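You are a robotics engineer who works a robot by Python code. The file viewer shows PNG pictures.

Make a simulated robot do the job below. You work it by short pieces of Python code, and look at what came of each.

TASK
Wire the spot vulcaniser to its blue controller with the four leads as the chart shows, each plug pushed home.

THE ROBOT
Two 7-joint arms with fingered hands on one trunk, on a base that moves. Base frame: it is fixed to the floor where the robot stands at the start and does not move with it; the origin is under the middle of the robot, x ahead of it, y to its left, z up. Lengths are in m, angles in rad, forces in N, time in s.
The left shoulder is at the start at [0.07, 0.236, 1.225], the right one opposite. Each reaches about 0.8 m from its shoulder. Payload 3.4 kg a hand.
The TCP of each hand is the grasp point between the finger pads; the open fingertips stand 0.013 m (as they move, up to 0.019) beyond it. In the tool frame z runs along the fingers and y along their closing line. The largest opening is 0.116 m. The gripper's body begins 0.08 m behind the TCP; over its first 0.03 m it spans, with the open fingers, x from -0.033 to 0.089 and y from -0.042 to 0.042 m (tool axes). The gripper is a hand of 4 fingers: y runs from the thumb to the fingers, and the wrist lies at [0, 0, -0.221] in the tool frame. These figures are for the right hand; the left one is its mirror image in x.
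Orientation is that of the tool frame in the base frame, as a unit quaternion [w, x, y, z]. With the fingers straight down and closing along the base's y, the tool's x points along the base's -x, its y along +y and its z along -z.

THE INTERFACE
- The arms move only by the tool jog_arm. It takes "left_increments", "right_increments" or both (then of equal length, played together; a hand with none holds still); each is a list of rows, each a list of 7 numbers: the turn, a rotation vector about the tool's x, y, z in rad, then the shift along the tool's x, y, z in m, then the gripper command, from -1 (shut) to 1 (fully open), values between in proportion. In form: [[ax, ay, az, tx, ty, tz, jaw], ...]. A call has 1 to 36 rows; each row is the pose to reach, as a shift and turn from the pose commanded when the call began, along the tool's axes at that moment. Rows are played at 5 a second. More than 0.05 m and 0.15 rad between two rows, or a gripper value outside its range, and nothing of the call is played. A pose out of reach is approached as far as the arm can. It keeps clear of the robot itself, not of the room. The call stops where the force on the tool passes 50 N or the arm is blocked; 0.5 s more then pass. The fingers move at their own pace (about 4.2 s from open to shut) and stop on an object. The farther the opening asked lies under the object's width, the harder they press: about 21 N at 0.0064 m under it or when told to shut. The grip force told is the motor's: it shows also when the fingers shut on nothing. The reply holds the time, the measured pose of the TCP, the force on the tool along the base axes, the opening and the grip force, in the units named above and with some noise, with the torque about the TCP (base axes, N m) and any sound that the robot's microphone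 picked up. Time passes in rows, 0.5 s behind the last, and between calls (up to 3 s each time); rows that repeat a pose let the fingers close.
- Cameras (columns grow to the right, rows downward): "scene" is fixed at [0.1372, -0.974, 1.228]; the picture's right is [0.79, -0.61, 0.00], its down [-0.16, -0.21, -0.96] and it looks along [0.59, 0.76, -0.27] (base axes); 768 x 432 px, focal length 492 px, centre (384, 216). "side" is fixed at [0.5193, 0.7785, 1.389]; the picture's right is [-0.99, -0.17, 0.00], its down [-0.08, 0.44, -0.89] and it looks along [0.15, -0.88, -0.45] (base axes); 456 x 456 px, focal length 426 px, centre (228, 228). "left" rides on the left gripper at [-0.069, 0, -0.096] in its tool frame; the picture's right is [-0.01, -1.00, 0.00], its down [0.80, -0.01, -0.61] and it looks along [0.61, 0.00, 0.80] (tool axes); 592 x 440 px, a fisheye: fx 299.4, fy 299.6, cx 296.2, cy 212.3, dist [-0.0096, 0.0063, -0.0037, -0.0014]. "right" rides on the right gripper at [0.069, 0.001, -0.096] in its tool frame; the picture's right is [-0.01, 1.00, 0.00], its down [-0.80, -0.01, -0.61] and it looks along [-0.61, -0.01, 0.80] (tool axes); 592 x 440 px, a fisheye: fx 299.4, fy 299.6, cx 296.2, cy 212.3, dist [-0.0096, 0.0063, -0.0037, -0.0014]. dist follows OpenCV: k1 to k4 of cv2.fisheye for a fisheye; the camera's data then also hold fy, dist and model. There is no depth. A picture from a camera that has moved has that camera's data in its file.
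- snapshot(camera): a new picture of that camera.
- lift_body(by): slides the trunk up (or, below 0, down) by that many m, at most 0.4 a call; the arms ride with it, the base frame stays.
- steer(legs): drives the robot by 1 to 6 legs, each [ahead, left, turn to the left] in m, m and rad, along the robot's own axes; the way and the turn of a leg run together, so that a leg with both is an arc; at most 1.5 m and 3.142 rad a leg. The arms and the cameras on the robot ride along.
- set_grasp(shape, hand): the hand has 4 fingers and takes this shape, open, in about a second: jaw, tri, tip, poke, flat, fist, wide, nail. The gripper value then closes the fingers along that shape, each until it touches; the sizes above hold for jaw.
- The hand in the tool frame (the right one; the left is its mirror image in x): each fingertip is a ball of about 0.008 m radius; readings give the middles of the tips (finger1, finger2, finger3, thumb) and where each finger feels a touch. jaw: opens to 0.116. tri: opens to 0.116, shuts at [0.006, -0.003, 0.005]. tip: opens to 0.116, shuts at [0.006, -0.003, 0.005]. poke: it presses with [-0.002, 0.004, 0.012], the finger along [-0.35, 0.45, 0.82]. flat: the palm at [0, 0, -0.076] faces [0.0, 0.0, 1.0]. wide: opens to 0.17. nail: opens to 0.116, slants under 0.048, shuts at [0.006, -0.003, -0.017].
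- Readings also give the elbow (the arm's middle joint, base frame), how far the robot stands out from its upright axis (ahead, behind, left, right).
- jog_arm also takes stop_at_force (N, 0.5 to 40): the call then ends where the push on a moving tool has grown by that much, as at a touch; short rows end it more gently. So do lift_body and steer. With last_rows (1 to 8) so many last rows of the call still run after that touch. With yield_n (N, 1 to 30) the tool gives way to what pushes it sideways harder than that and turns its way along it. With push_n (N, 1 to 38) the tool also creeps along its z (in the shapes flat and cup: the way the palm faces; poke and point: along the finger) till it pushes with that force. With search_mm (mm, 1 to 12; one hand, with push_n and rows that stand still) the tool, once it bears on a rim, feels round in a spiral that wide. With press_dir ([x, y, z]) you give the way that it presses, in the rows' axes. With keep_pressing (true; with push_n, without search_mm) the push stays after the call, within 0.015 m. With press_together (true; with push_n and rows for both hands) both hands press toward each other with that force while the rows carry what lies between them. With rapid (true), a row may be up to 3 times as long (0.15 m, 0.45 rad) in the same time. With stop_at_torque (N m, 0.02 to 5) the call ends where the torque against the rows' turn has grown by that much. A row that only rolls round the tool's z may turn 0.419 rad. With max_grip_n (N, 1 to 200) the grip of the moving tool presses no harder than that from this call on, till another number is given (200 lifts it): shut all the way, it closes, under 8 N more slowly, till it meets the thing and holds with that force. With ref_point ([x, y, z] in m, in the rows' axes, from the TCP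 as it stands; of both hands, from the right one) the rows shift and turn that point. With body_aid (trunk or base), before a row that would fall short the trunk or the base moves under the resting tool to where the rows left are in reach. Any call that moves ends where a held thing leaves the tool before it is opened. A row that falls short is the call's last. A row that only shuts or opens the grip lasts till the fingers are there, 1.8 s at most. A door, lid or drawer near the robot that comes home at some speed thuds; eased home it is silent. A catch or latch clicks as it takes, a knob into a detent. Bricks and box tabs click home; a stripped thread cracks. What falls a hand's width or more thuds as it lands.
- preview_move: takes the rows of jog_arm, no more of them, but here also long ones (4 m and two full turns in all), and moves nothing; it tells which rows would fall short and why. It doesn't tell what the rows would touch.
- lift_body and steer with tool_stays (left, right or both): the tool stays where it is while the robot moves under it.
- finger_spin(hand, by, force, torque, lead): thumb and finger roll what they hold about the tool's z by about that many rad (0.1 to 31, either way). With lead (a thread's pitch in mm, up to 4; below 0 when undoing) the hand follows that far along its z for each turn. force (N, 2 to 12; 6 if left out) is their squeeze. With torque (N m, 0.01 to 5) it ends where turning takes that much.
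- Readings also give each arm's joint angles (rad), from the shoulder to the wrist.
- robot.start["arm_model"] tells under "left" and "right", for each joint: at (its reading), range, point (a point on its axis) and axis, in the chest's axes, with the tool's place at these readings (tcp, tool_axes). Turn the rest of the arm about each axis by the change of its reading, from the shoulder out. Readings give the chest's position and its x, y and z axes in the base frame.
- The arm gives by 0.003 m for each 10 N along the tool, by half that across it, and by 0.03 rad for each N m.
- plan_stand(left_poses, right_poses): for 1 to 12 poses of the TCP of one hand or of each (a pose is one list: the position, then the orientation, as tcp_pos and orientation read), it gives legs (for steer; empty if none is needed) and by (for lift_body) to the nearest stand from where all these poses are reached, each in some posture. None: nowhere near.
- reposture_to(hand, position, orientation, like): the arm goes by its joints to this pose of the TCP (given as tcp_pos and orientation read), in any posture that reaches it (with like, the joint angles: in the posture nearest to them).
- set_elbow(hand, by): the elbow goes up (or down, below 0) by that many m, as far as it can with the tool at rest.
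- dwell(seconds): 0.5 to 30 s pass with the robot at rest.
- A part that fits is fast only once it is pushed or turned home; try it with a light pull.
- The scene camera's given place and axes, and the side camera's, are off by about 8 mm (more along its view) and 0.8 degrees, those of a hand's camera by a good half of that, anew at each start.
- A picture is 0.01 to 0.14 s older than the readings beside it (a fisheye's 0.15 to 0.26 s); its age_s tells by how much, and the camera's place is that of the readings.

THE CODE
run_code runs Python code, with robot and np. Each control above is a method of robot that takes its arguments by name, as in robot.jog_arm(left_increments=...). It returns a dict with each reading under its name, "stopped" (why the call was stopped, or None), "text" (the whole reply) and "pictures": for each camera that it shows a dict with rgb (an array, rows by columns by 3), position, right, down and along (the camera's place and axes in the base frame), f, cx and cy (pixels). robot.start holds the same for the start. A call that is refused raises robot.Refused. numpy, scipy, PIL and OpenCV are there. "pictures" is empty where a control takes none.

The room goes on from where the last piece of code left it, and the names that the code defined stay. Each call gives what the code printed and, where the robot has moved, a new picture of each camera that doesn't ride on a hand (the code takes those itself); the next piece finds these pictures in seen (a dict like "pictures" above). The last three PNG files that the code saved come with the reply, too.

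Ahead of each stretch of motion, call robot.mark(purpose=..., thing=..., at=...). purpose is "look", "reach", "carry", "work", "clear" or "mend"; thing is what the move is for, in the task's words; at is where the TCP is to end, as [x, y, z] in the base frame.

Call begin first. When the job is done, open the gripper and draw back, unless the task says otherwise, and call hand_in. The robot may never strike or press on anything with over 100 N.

Request:
begin()

```text
The code runs in /workdir/runs/start0.
clock: 0.0
left_tcp_pos: [0.5313, 0.0571, 1.1937]
left_orientation: [-0.001, 0.0, 1.0, 0.0]
left_force: [-0.8, -0.8, -0.3]
left_torque: [-0.01, 0.02, 0.0]
left_finger_gap: 0.1162
left_finger_force: 0.1
left_shape: jaw
left_fingertips: [[-0.0181, 0.0659, 0.0054], [0.0189, 0.066, 0.0046], [0.0192, -0.0661, 0.0048], [-0.0188, -0.0656, 0.0052]]
left_joint angles: [1.962, 0.218, -1.562, 1.068, -1.276, 1.831, -0.681]
left_elbow: [0.3231, 0.2682, 1.328]
right_tcp_pos: [0.399, -0.2511, 1.19]
right_orientation: [0.0, -0.001, 1.0, 0.001]
right_force: [0.8, 0.3, -0.5]
right_torque: [0.01, -0.03, 0.03]
right_finger_gap: 0.1158
right_finger_force: 0.1
right_shape: jaw
right_fingertips: [[0.0187, 0.0657, 0.0049], [-0.0191, 0.0665, 0.0048], [-0.0187, -0.066, 0.0056], [0.0193, -0.0657, 0.0045]]
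right_joint angles: [-0.164, 2.45, 0.454, 1.93, -0.7, 1.421, 2.15]
right_elbow: [0.133, -0.4018, 1.4375]
trunk travel left (down, up): [-0.732, 0.208]
robot x, y, heading: [-0.001, 0.0016, -0.004]
stands out: [0.626, 0.263, 0.331, 0.478]
chest position: [0.0036, -0.0014, 1.2247]
chest axes: [[1.0, 0.0, -0.0027], [0.0, 1.0, 0.0008], [0.0027, -0.0008, 1.0]]
at 0 s; pictures: scene, side
```

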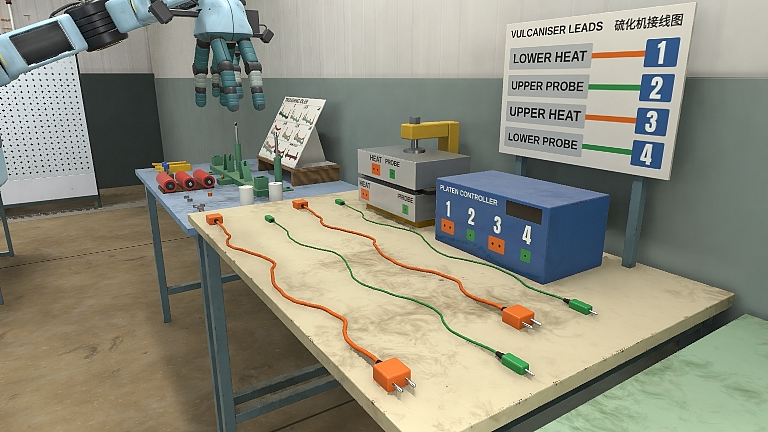

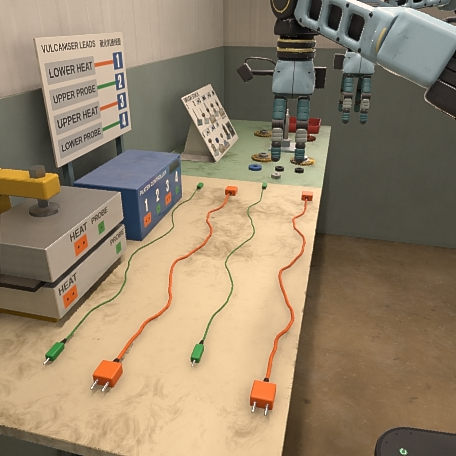

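```python
from PIL import Image
import cv2, os
print(robot.start.keys())
print(robot.start['arm_model'])
P={}
for c in ['scene','side','left','right']:
    r=robot.snapshot(camera=c)
    P[c]=r['pictures'][c]
    print(c,{k:v for k,v in P[c].items() if k!='rgb'})
def up(pic,name,box=None,s=2):
    im=Image.fromarray(np.array(pic['rgb'] if isinstance(pic,dict) else pic,dtype=np.uint8))
    if box: im=im.crop(box)
    im=im.resize((int(im.width*s),int(im.height*s)),Image.BICUBIC)
    im.save(name)
up(P['left'],'l.png');up(P['right'],'r.png');up(P['scene'],'s.png')
```

```text
dict_keys(['stopped', 'text', 'clock', 'left_tcp_pos', 'left_orientation', 'left_force', 'left_torque', 'left_finger_gap', 'left_finger_force', 'left_shape', 'left_fingertips', 'left_joint angles', 'left_elbow', 'right_tcp_pos', 'right_orientation', 'right_force', 'right_torque', 'right_finger_gap', 'right_finger_force', 'right_shape', 'right_fingertips', 'right_joint angles', 'right_elbow', 'trunk travel left (down, up)', 'robot x, y, heading', 'stands out', 'chest position', 'chest axes', 'pictures', 'arm_model'])
{'left': {'at': [1.96105, 0.21852, -1.56172, 1.06744, -1.27636, 1.83155, -0.6812], 'range': [[-1.15192, 2.96706], [-0.40143, 2.56563], [-2.56563, 2.56563], [0.03491, 2.51327], [-2.86234, 2.86234], [-2.00713, 2.00713], [-3.00197, 3.00197]], 'point': [[0.0667, 0.1701, 0.0001], [0.0667, 0.237, 0.0001], [0.1407, 0.2548, 0.0308], [0.319, 0.2684, 0.1049], [0.3979, 0.2145, 0.1384], [0.5232, 0.0597, 0.1922], [0.5235, 0.0596, 0.1372]], 'axis': [[0.0, -1.0, 0.0008], [-0.383, 0.0007, 0.9238], [-0.9018, -0.2171, -0.3737], [0.3848, -0.0095, -0.923], [-0.6074, 0.7503, -0.2609], [0.7767, 0.6298, 0.0029], [-0.0043, 0.0007, 1.0]], 'slides': [False, False, False, False, False, False, False], 'tcp': [0.5242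, 0.0595, -0.0292], 'tool_axes': [[-1.0, -0.0001, -0.0043], [-0.0001, 1.0, -0.0007], [0.0043, -0.0007, -1.0]]}, 'right': {'at': [-0.16493, 2.45044, 0.45413, 1.93033, -0.7004, 1.42052, 2.1499], 'range': [[-1.15192, 2.96706], [-0.40143, 2.56563], [-2.56563, 2.56563], [0.03491, 2.51327], [-2.86234, 2.86234], [-2.00713, 2.00713], [-3.00197, 3.00197]], 'point': [[0.0667, -0.1683, 0.0004], [0.0667, -0.2352, 0.0005], [0.0769, -0.2874, 0.0629], [0.1274, -0.3996, 0.2123], [0.2207, -0.3608, 0.2199], [0.3917, -0.2492, 0.1899], [0.392, -0.2492, 0.1349]], 'axis': [[0.0, -1.0, 0.0008], [-0.9869, 0.0001, 0.1615], [0.1244, -0.6368, 0.7609], [-0.3405, 0.6929, 0.6356], [0.8286, 0.5406, -0.1454], [-0.5467, 0.8373, -0.0028], [0.0051, 0.0, -1.0]], 'slides': [False, False, False, False, False, False, False], 'tcp': [0.3928, -0.2492, -0.0315], 'tool_axes': [[-1.0, 0.0006, -0.0051], [0.0006, 1.0, 0.0], [0.0051, 0.0, -1.0]]}}
scene {'position': array([ 0.1372, -0.974 ,  1.228 ]), 'right': array([ 0.7906, -0.6123,  0.    ]), 'down': array([-0.164 , -0.2117, -0.9635]), 'along': array([ 0.5899,  0.7618, -0.2678]), 'f': 492.0, 'cx': 384.0, 'cy': 216.0, 'age_s': 0.017}
side {'position': array([0.5193, 0.7785, 1.389 ]), 'right': array([-0.9859, -0.1671,  0.    ]), 'down': array([-0.0753,  0.4447, -0.8925]), 'along': array([ 0.1491, -0.88  , -0.451 ]), 'f': 425.7, 'cx': 228.0, 'cy': 228.0, 'age_s': 0.047}
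left {'position': array([0.5995, 0.058 , 1.2871]), 'right': array([ 0.01  , -1.    , -0.0018]), 'down': array([-0.7938, -0.0091,  0.6081]), 'along': array([-0.6081, -0.0046, -0.7938]), 'f': 299.4, 'cx': 296.2, 'cy': 212.3, 'fy': 299.6, 'dist': array([-0.0096,  0.0063, -0.0037, -0.0014]), 'model': 'fisheye', 'age_s': 0.227}
right {'position': array([ 0.3302, -0.2507,  1.2859]), 'right': array([9.5e-03, 1.0e+00, 8.0e-04]), 'down': array([ 0.7949, -0.0081,  0.6068]), 'along': array([ 0.6068, -0.0051, -0.7949]), 'f': 299.4, 'cx': 296.2, 'cy': 212.3, 'fy': 299.6, 'dist': array([-0.0096,  0.0063, -0.0037, -0.0014]), 'model': 'fisheye', 'age_s': 0.176}
at 0 s; pictures: l.png, r.png, s.png
```

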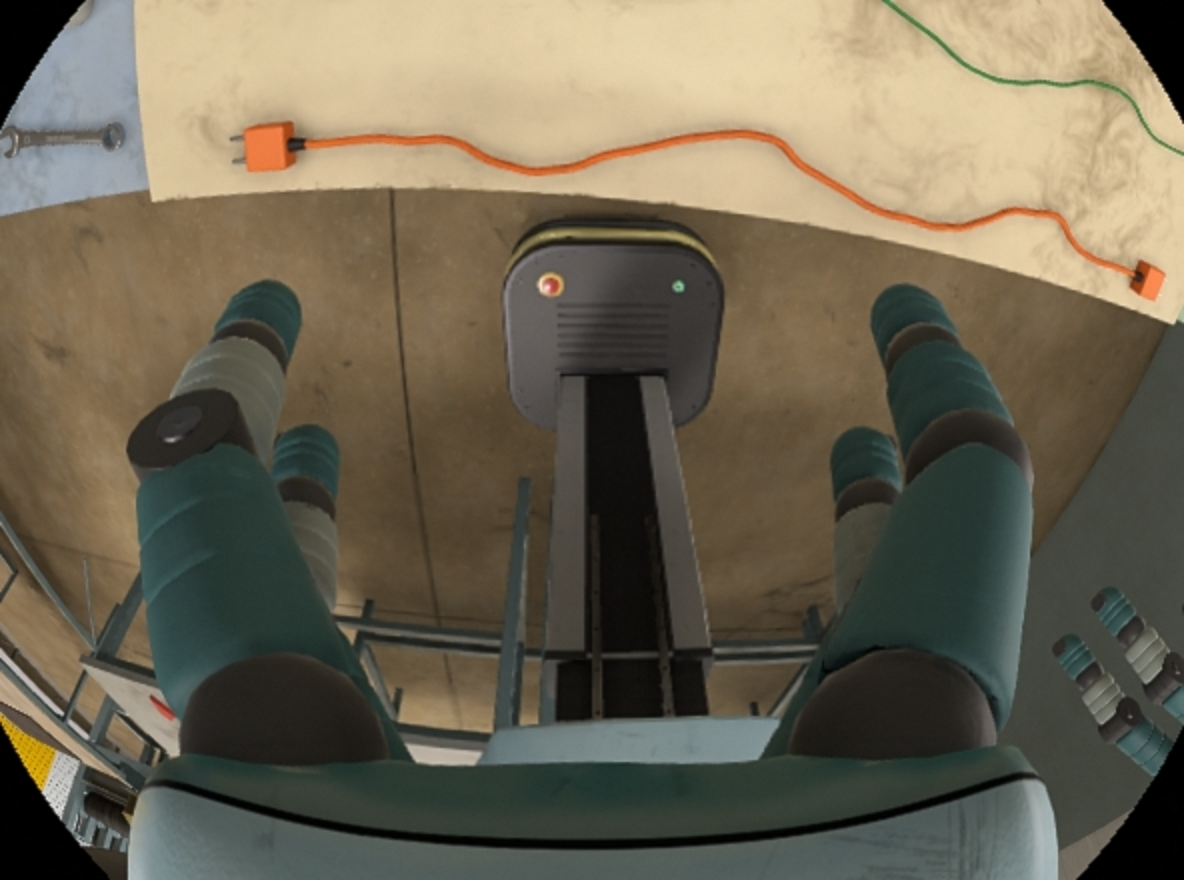

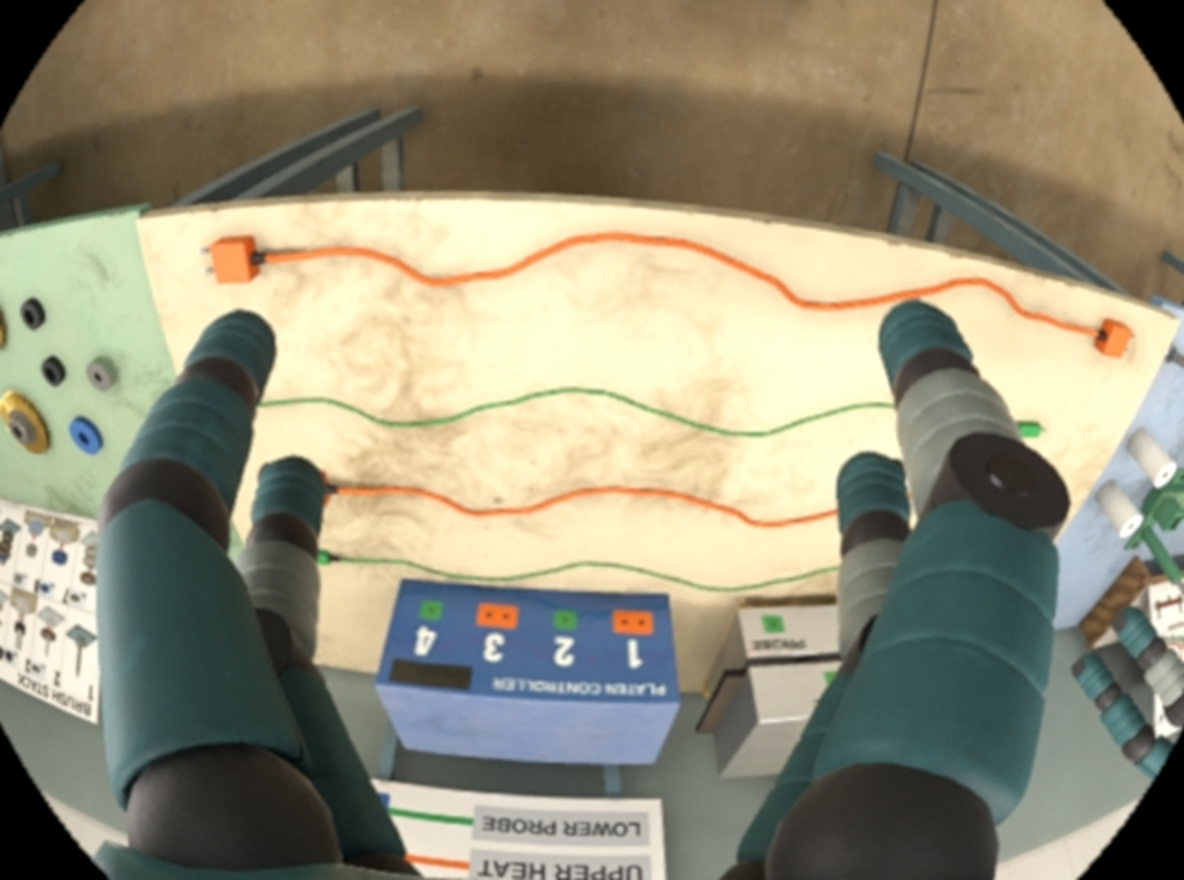

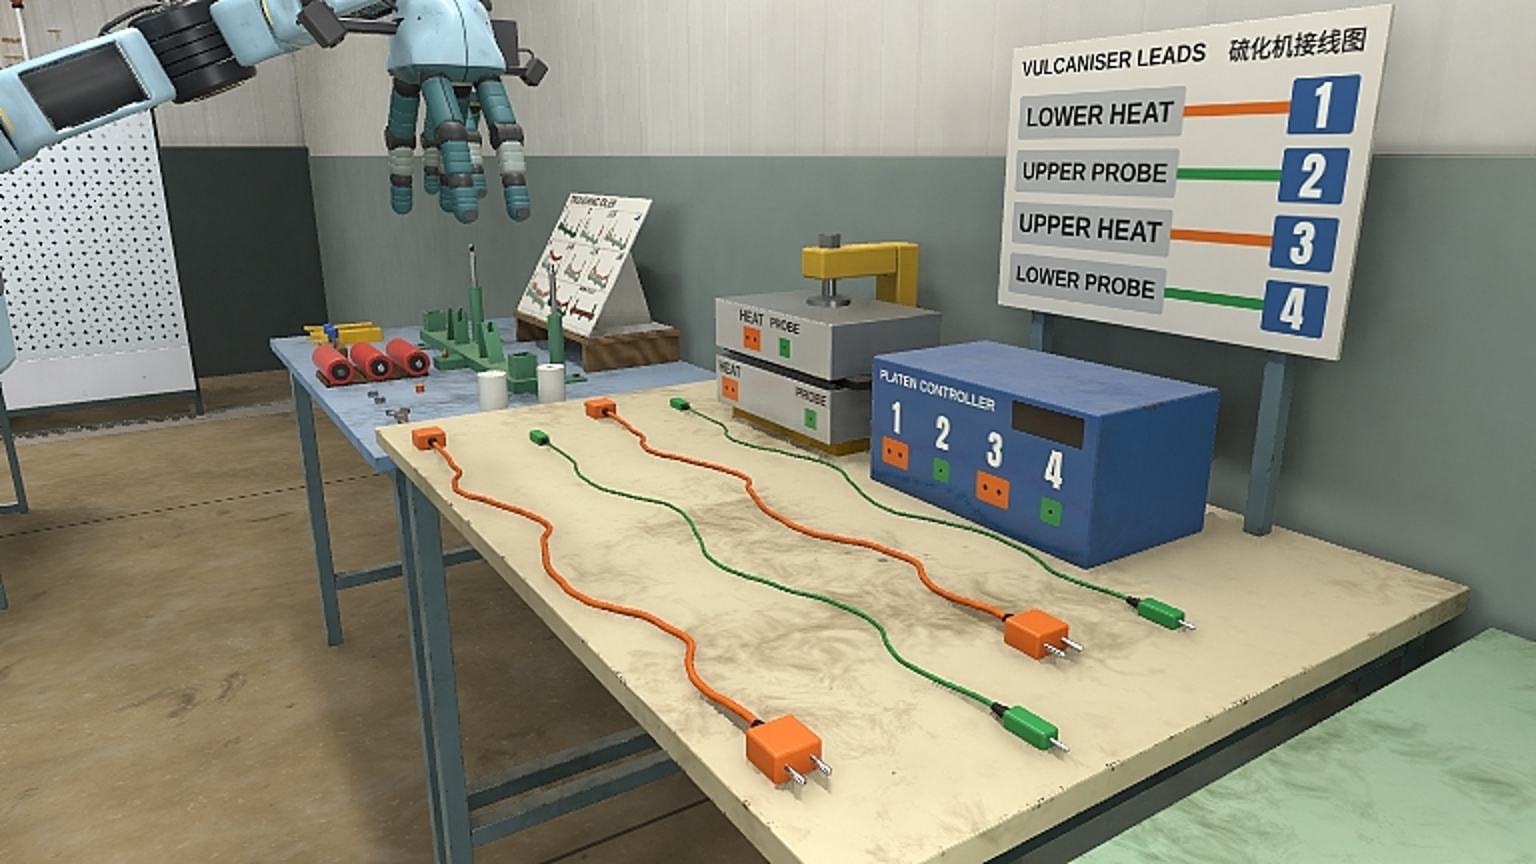

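```python
from PIL import ImageDraw
def avg(c,n=6):
    ps=[robot.snapshot(camera=c)['pictures'][c] for _ in range(n)]
    p=dict(ps[-1]); p['rgb']=np.clip(np.mean([np.array(q['rgb'],float) for q in ps],0)+.5,0,255).astype(np.uint8)
    for k in ['position','right','down','along']: p[k]=np.mean([q[k] for q in ps],0)
    return p
def zoom(pic,name,box,s=6,step=10,pts=None):
    im=Image.fromarray(np.array(pic['rgb'],dtype=np.uint8)).crop(box)
    im=im.resize((im.width*s,im.height*s),Image.BICUBIC)
    d=ImageDraw.Draw(im)
    # coordinates: continuous, pixel i covers [i,i+1)
    for u in range((box[0]//step+1)*step,box[2],step):
        x=(u-box[0])*s; d.line([(x,0),(x,8)],fill=(255,0,255)); d.text((x+2,8),str(u),fill=(255,0,255))
        for v in range((box[1]//step+1)*step,box[3],step):
            y=(v-box[1])*s; d.point([(x,y),(x+1,y),(x-1,y),(x,y+1),(x,y-1)],fill=(255,0,255))
    for v in range((box[1]//step+1)*step,box[3],step):
        y=(v-box[1])*s; d.line([(0,y),(8,y)],fill=(255,0,255)); d.text((10,y-5),str(v),fill=(255,0,255))
    if pts is not None:
        for (u,v) in pts:
            x=(u-box[0])*s;y=(v-box[1])*s
            d.line([(x-4,y),(x+4,y)],fill=(0,255,255));d.line([(x,y-4),(x,y+4)],fill=(0,255,255))
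    im.save(name)
P0={c:avg(c) for c in ['scene','side','left','right']}
print(robot.snapshot(camera='side')['text'])
zoom(P0['scene'],'a.png',(340,130,570,290),6)
zoom(P0['side'],'b.png',(0,150,220,330),6)
zoom(P0['right'],'c.png',(170,270,440,400),5)
```

```text
taken
at 0 s; pictures: a.png, b.png, c.png
```

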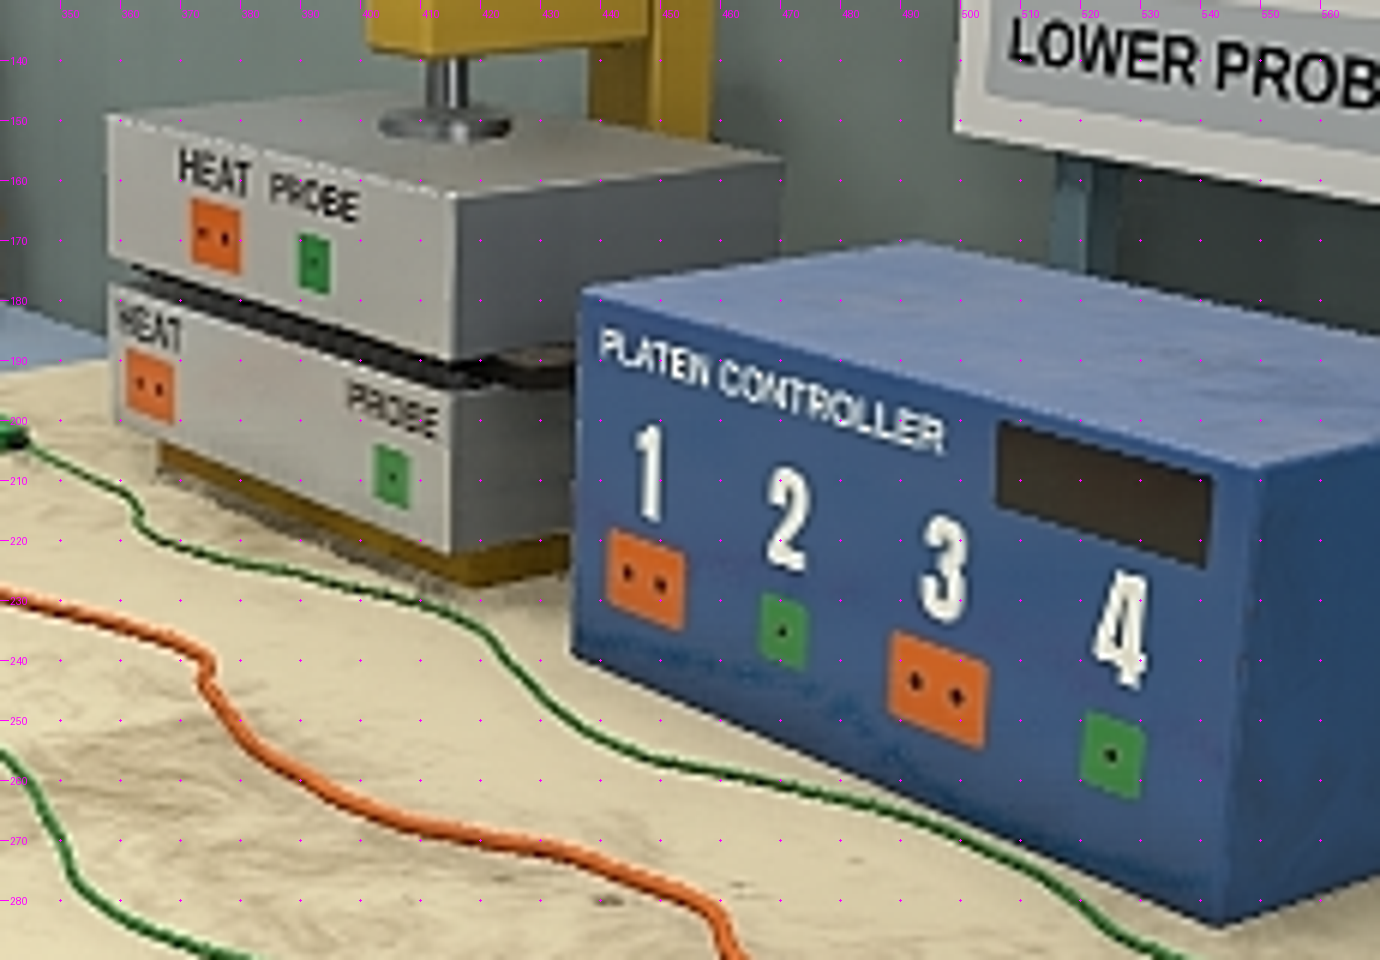

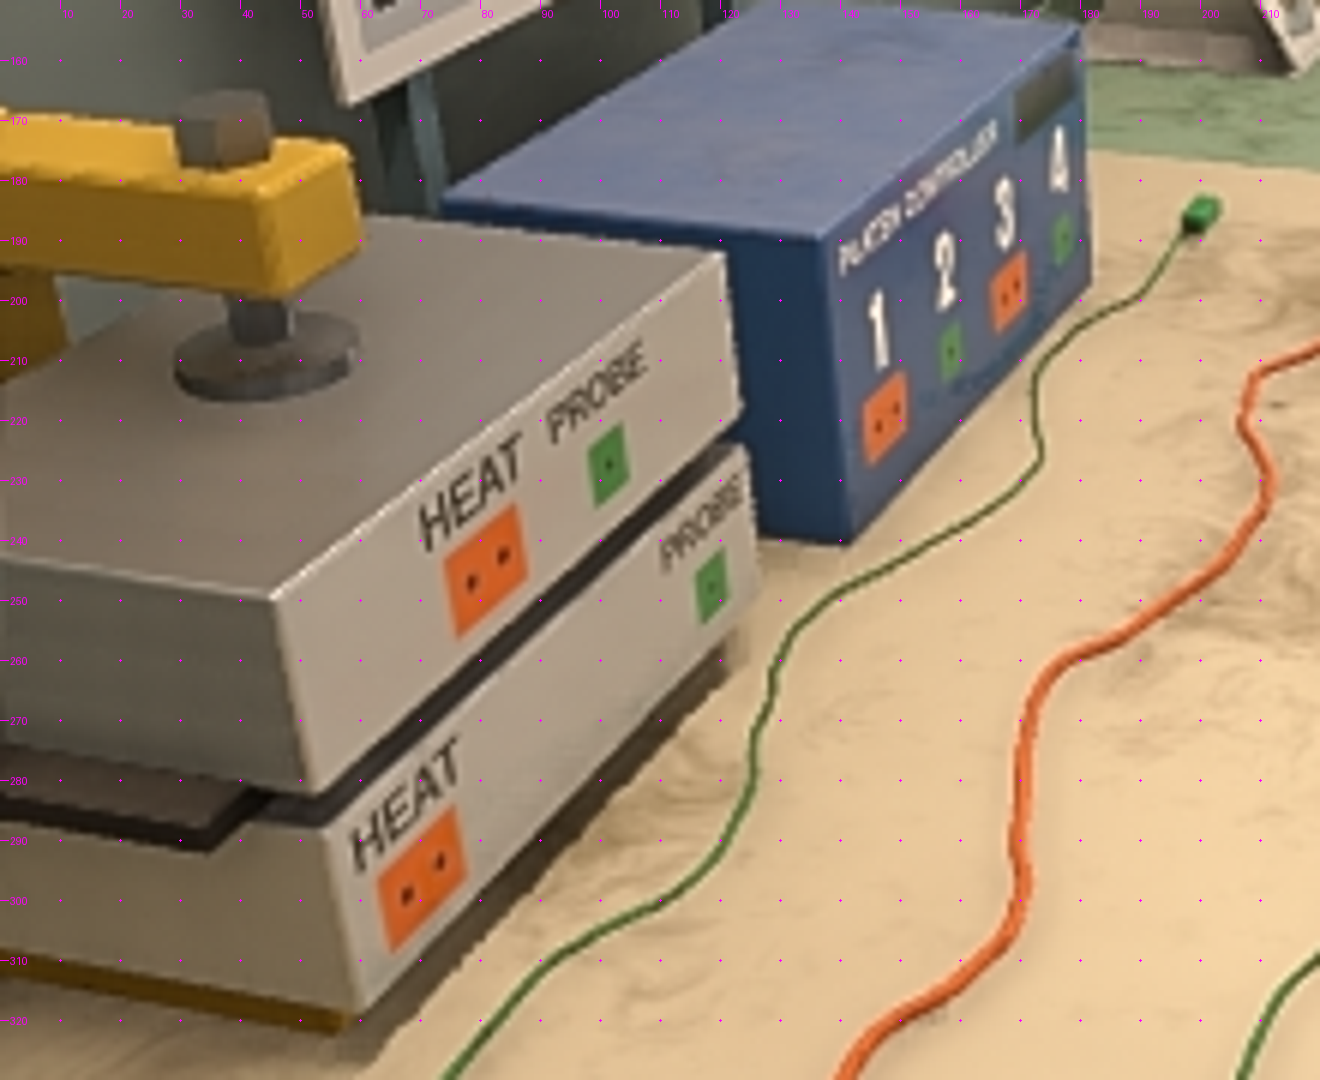

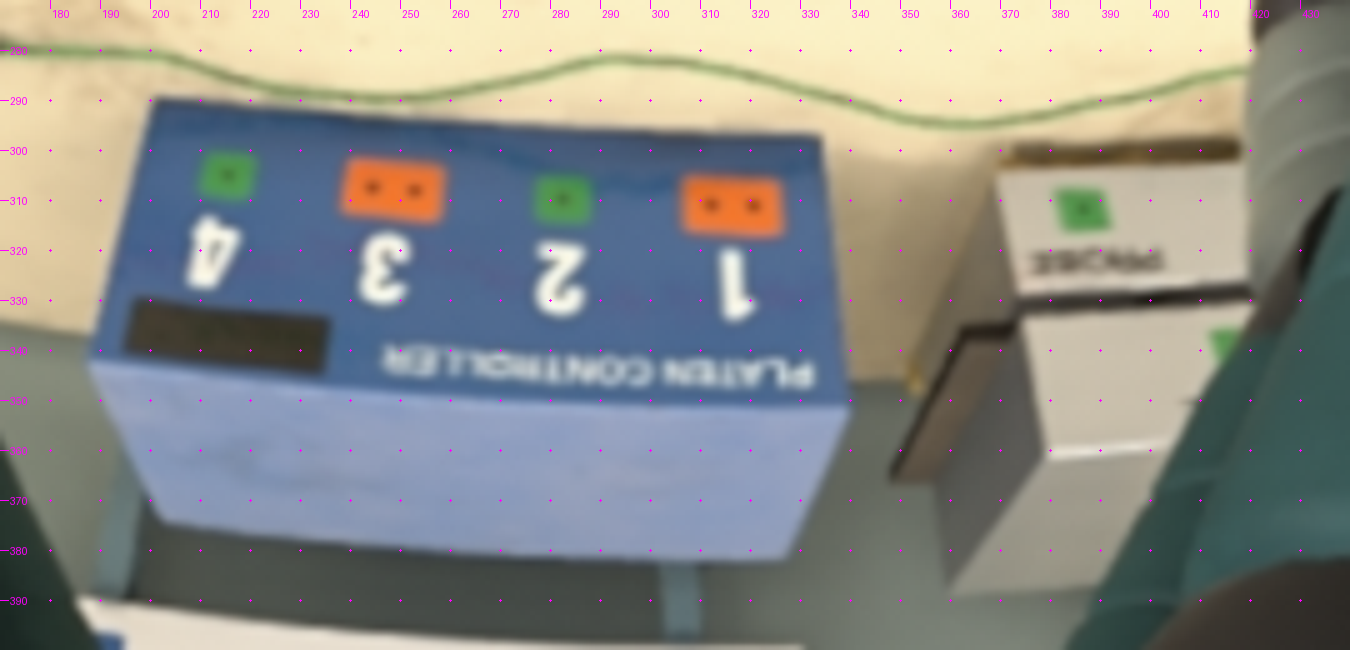

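```python
def tile(items,name,cols=2):
    ims=[]
    for it in items:
        pic,box,s=it[:3]
        zoom(pic,'_t.png',box,s,pts=it[3] if len(it)>3 else None); ims.append(Image.open('_t.png').copy())
    os.remove('_t.png')
    w=max(i.width for i in ims);h=max(i.height for i in ims)
    rows=(len(ims)+cols-1)//cols
    o=Image.new('RGB',(w*cols,h*rows))
    for k,i in enumerate(ims): o.paste(i,((k%cols)*w,(k//cols)*h))
    o.save(name)
def bx(u,v,w=35,h=25): return (int(u-w),int(v-h),int(u+w),int(v+h))
tile([(P0['scene'],bx(*c),10) for c in [(395,375),(515,365),(520,320),(580,305)]],'a.png')
tile([(P0['side'],bx(*c),10) for c in [(263,395),(197,355),(107,375),(55,350)]],'b.png')
tile([(P0['scene'],bx(*c),8) for c in [(210,220),(285,210),(340,205)]]+[(P0['side'],bx(*c),8) for c in [(290,195),(215,190)]]+[(P0['left'],bx(130,75),8)],'c.png')
```

```text
at 0 s; pictures: a.png, b.png, c.png
```

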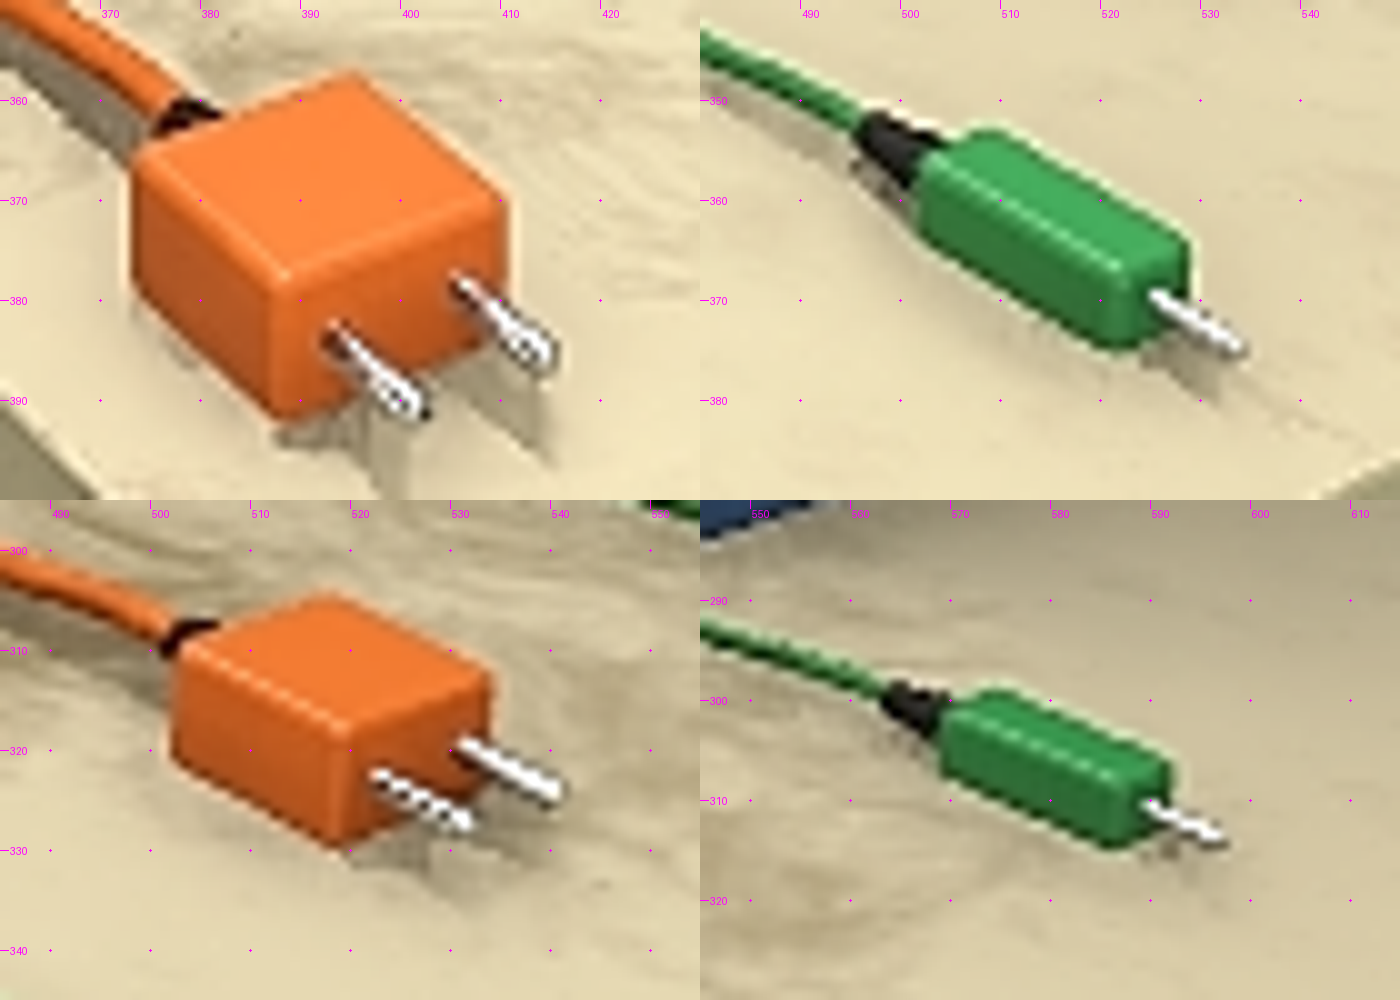

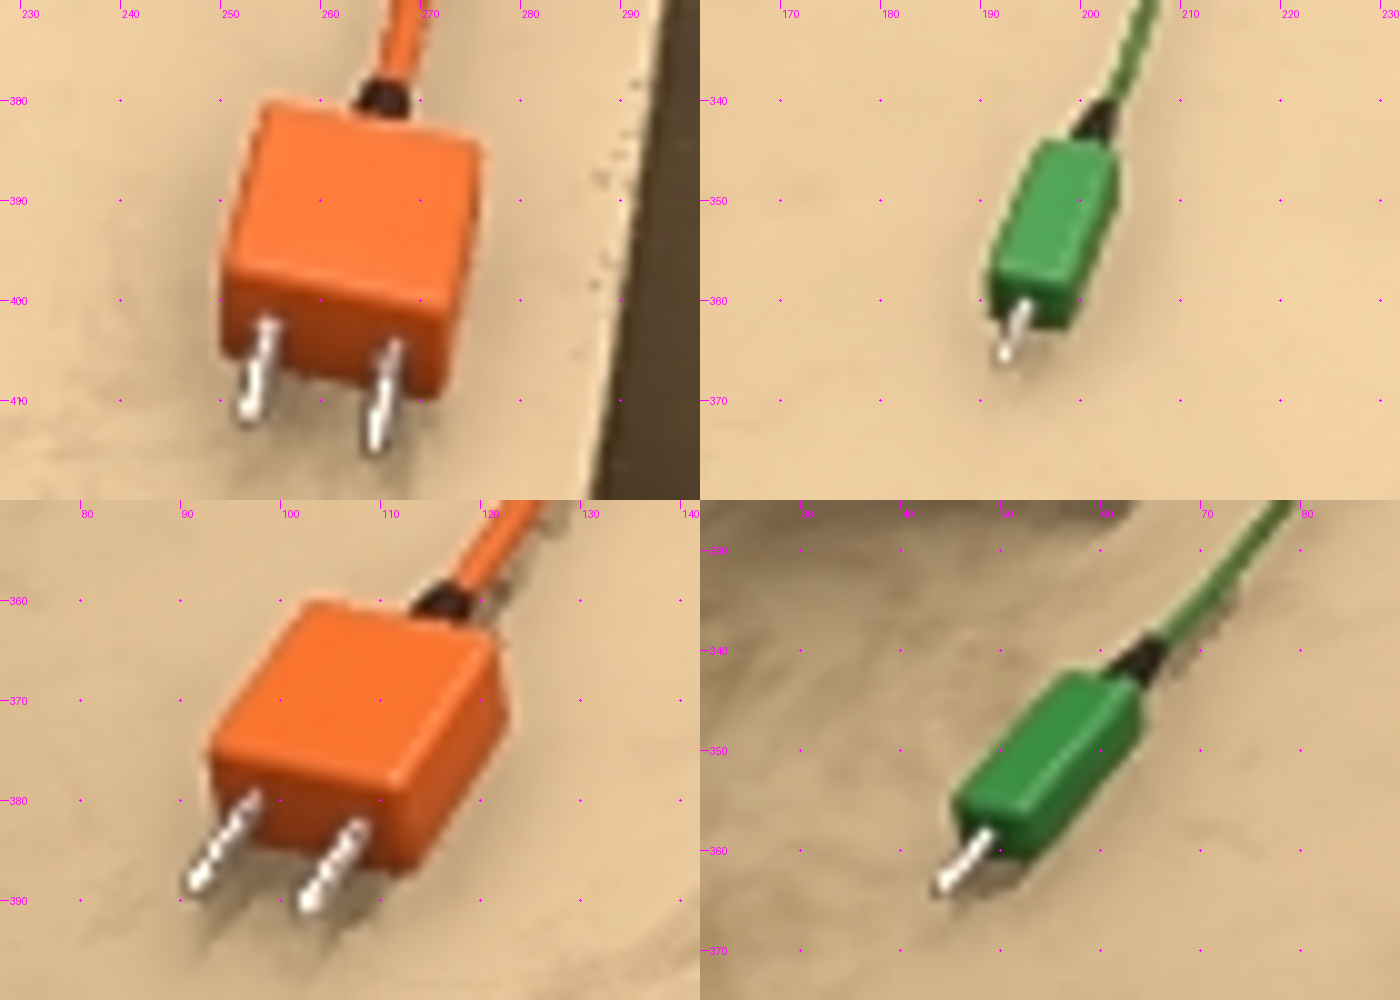

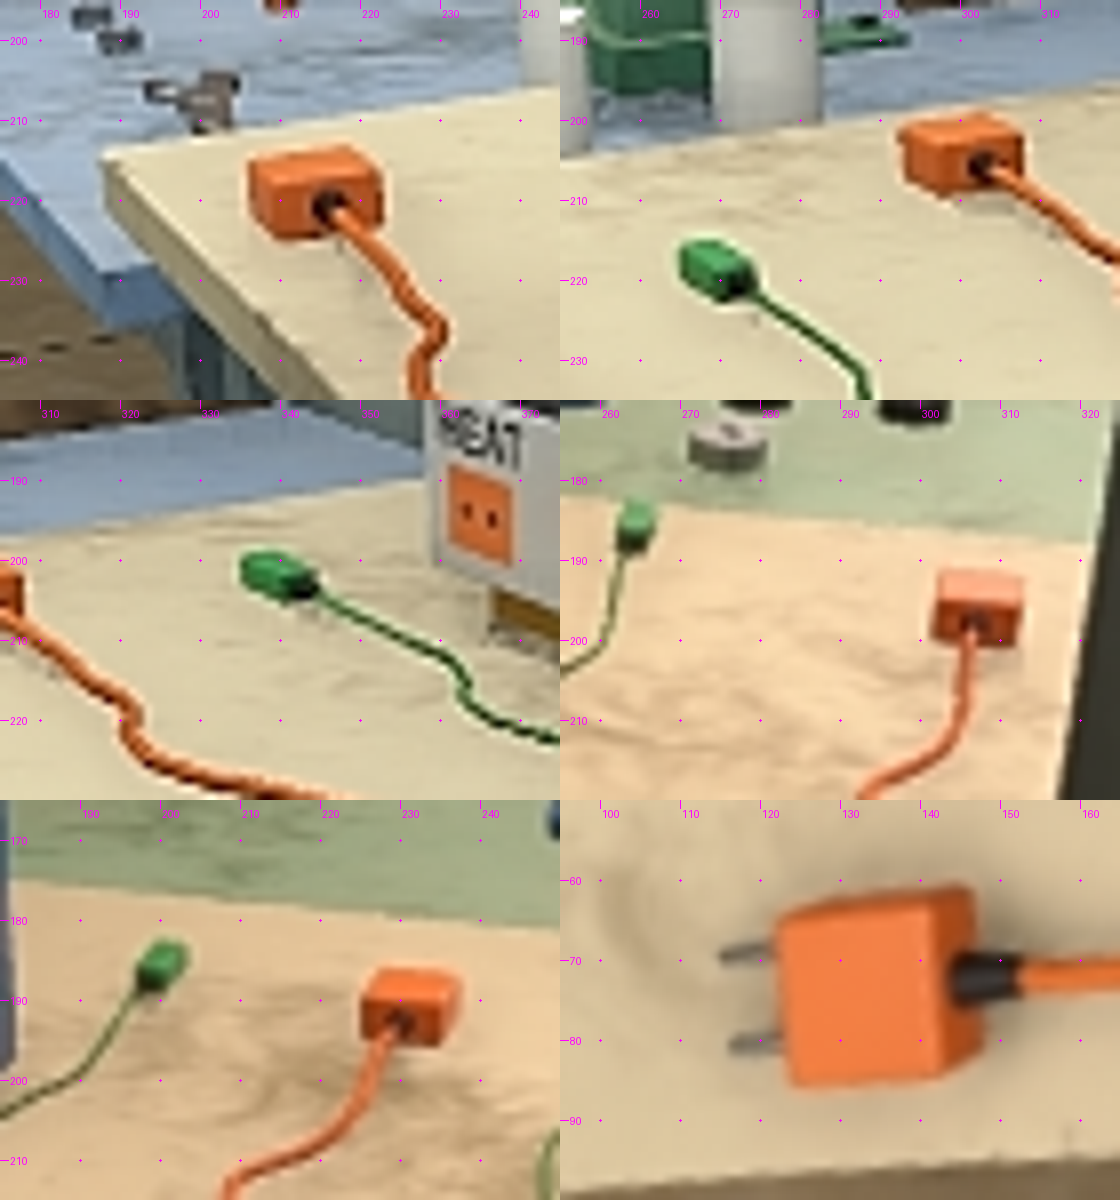

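```python
from scipy.spatial.transform import Rotation as Rot
from scipy.optimize import least_squares
np.set_printoptions(precision=4,suppress=True,linewidth=150)
def camRT(p,corr=None):
    R=np.array([p['right'],p['down'],p['along']]).T
    U,_,Vt=np.linalg.svd(R);R=U@Vt
    t=np.array(p['position'],float)
    if corr is not None:
        t=t+R@corr[3:6]; R=R@Rot.from_rotvec(corr[:3]).as_matrix()
    return R,t
def projc(p,Xc):
    Xc=np.atleast_2d(Xc)
    if 'dist' in p:
        r=np.hypot(Xc[:,0],Xc[:,1]);th=np.arctan2(r,Xc[:,2]);k=p['dist']
        td=th*(1+k[0]*th**2+k[1]*th**4+k[2]*th**6+k[3]*th**8)
        s=td/np.maximum(r,1e-12)
        return np.c_[p['cx']+p['f']*s*Xc[:,0],p['cy']+p['fy']*s*Xc[:,1]]
    return np.c_[p['cx']+p['f']*Xc[:,0]/Xc[:,2],p['cy']+p['f']*Xc[:,1]/Xc[:,2]]
def proj(p,X,corr=None):
    R,t=camRT(p,corr)
    return projc(p,(np.atleast_2d(X)-t)@R)
def ray(p,uv,corr=None):
    R,t=camRT(p,corr)
    if 'dist' in p:
        a=(uv[0]-p['cx'])/p['f'];b=(uv[1]-p['cy'])/p['fy'];td=np.hypot(a,b);th=td;k=p['dist']
        for _ in range(20): th=td/(1+k[0]*th**2+k[1]*th**4+k[2]*th**6+k[3]*th**8)
        d=np.array([a/td*np.sin(th),b/td*np.sin(th),np.cos(th)])
    else:
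        d=np.array([(uv[0]-p['cx'])/p['f'],(uv[1]-p['cy'])/p['f'],1]);d/=np.linalg.norm(d)
    return t,R@d
def onz(p,uv,z,corr=None):
    t,d=ray(p,uv,corr);return t+d*(z-t[2])/d[2]
obs={
'UHa':dict(scene=(373.8,168.8),side=(78.7,246.8)),'UHb':dict(scene=(377.4,169.6),side=(83.8,242.5)),
'UP':dict(scene=(392.3,173.7),side=(101.3,227.3)),
'LHa':dict(scene=(363.2,194.0),side=(67.8,299)),'LHb':dict(scene=(366.5,194.8),side=(73.2,293.5)),
'LP':dict(scene=(405.3,209.5),side=(118.5,247.8),right=(386.6,311.8)),
'1a':dict(scene=(444.5,225.3),side=(146.5,220.8),right=(320.8,311.2)),'1b':dict(scene=(450,227.3),side=(149.3,218.2),right=(312.2,310.9)),
'2':dict(scene=(470.3,235),side=(158.5,208.5),right=(282.6,309.8)),
'3a':dict(scene=(492.5,243.5),side=(167.3,199.7),right=(252.8,308)),'3b':dict(scene=(499.5,246),side=(169.3,197.7),right=(244.4,307.4)),
'4':dict(scene=(525.2,255.7),side=(177.2,189.8),right=(215.4,305)),
'cTLF':dict(scene=(436.7,178.2),side=(137,189.7),right=(340,351.4)),
'cTRF':dict(scene=(549.2,208.3),side=(180.3,154.5),right=(187.6,342.4)),
'cBLF':dict(scene=(435.2,239.2),side=(141.3,241),right=(334.2,297)),
'cBRF':dict(scene=(543.2,284.8),side=(182,197.2),right=(200.8,289.4)),
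'cTLB':dict(scene=(492.5,170),side=(73.3,182.8),right=(327.4,382)),
'vTLF':dict(scene=(357.8,149.3),side=(45.5,249.5)),
'vTRF':dict(scene=(415.8,162.8),side=(120.7,192.3),right=(379.4,361)),
'tNL':dict(scene=(188,215),left=(76,100.5)),
'tNR':dict(right=(68,108),side=(322,188)),
'O1Lbf':dict(side=(254.5,380.2),left=(141.3,63),scene=(222.5,217)),
'O1Lbn':dict(side=(276,384.2),left=(143,84.3),scene=(209.5,218.5)),
'O1Lff':dict(side=(250.3,396.5),left=(122,65.5),scene=(218.5,213.3)),
'O1Lfn':dict(side=(272.5,401),left=(123.7,86),scene=(206,215)),
'O1Rbn':dict(scene=(373.3,366),side=(312.3,195.3)),'O1Rbf':dict(scene=(395.3,357),side=(301.5,194.7)),
'O1Rff':dict(scene=(410.7,369.5),side=(302.3,191)),'O1Rfn':dict(scene=(388.3,378),side=(312.7,191.6)),
}
def tri(rays):
    A=np.zeros((3,3));b=np.zeros(3)
    for t,d in rays:
        M=np.eye(3)-np.outer(d,d);A+=M;b+=M@t
    return np.linalg.solve(A,b)
cams=['scene','side','left','right'];names=list(obs)
X0=np.array([tri([ray(P0[c],uv) for c,uv in obs[n].items()]) for n in names])
def res(x):
    C=x[:24].reshape(4,6);X=x[24:].reshape(-1,3);r=[]
    for n,Xi in zip(names,X):
        for c,uv in obs[n].items(): r+=list((proj(P0[c],Xi,C[cams.index(c)])[0]-uv)/0.4)
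    for i in range(4):
        k=1 if i<2 else .55
        r+=list(C[i,:3]/(0.009*k))+list(C[i,3:]/(0.005*k))
    return np.array(r)
s=least_squares(res,np.r_[np.zeros(24),X0.ravel()])
COR=dict(zip(cams,s.x[:24].reshape(4,6)));W=dict(zip(names,s.x[24:].reshape(-1,3)))
print(s.cost,len(s.fun));print(COR)
for n in names: print(n,W[n])
tile([(P0['right'],bx(115,130),8),(P0['right'],bx(555,170),8),(P0['left'],bx(557,145),8),(P0['right'],bx(165,260),8)],'a.png')
tile([(P0['scene'],(170,0,290,120),6),(P0['side'],(260,50,380,170),6)],'b.png')
```

```text
9.058598958638393 174
{'scene': array([-0.0008, -0.0062, -0.003 , -0.0029,  0.0005,  0.0001]), 'side': array([ 0.0095,  0.0035, -0.0013,  0.003 , -0.0025, -0.0033]), 'left': array([ 0.0011,  0.0002,  0.0023,  0.001 , -0.0004, -0.0006]), 'right': array([ 0.0021,  0.0008, -0.    ,  0.0001,  0.0001,  0.0015])}
UHa [0.9237 0.1062 0.9897]
UHb [0.9222 0.0879 0.99  ]
UP [0.9175 0.0168 0.9898]
LHa [0.9293 0.1659 0.9071]
LHb [0.9276 0.1478 0.9079]
LP [ 0.913  -0.0435  0.9071]
1a [ 0.899  -0.2001  0.9053]
1b [ 0.8978 -0.2192  0.9049]
2 [ 0.8929 -0.2854  0.9048]
3a [ 0.8869 -0.3519  0.905 ]
3b [ 0.8862 -0.3707  0.9046]
4 [ 0.8805 -0.4373  0.9049]
cTLF [ 0.903  -0.1651  1.0078]
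cTRF [ 0.8779 -0.4808  1.0076]
cBLF [ 0.9047 -0.1654  0.8617]
cBRF [ 0.8797 -0.4821  0.8615]
cTLB [ 1.0799 -0.178   1.0103]
vTLF [0.9327 0.196  1.0324]
vTRF [ 0.9101 -0.0833  1.0326]
tNL [0.5117 0.443  0.8525]
tNR [ 0.4198 -0.6518  0.8603]
O1Lbf [0.5552 0.2799 0.8764]
O1Lbn [0.5216 0.2825 0.8766]
O1Lff [0.5575 0.314  0.8775]
O1Lfn [0.5243 0.3169 0.8776]
O1Rbn [ 0.4563 -0.5298  0.8787]
O1Rbf [ 0.4913 -0.5303  0.8786]
O1Rff [ 0.4889 -0.5641  0.8785]
O1Rfn [ 0.455  -0.5623  0.8793]
at 0 s; pictures: a.png, b.png
```

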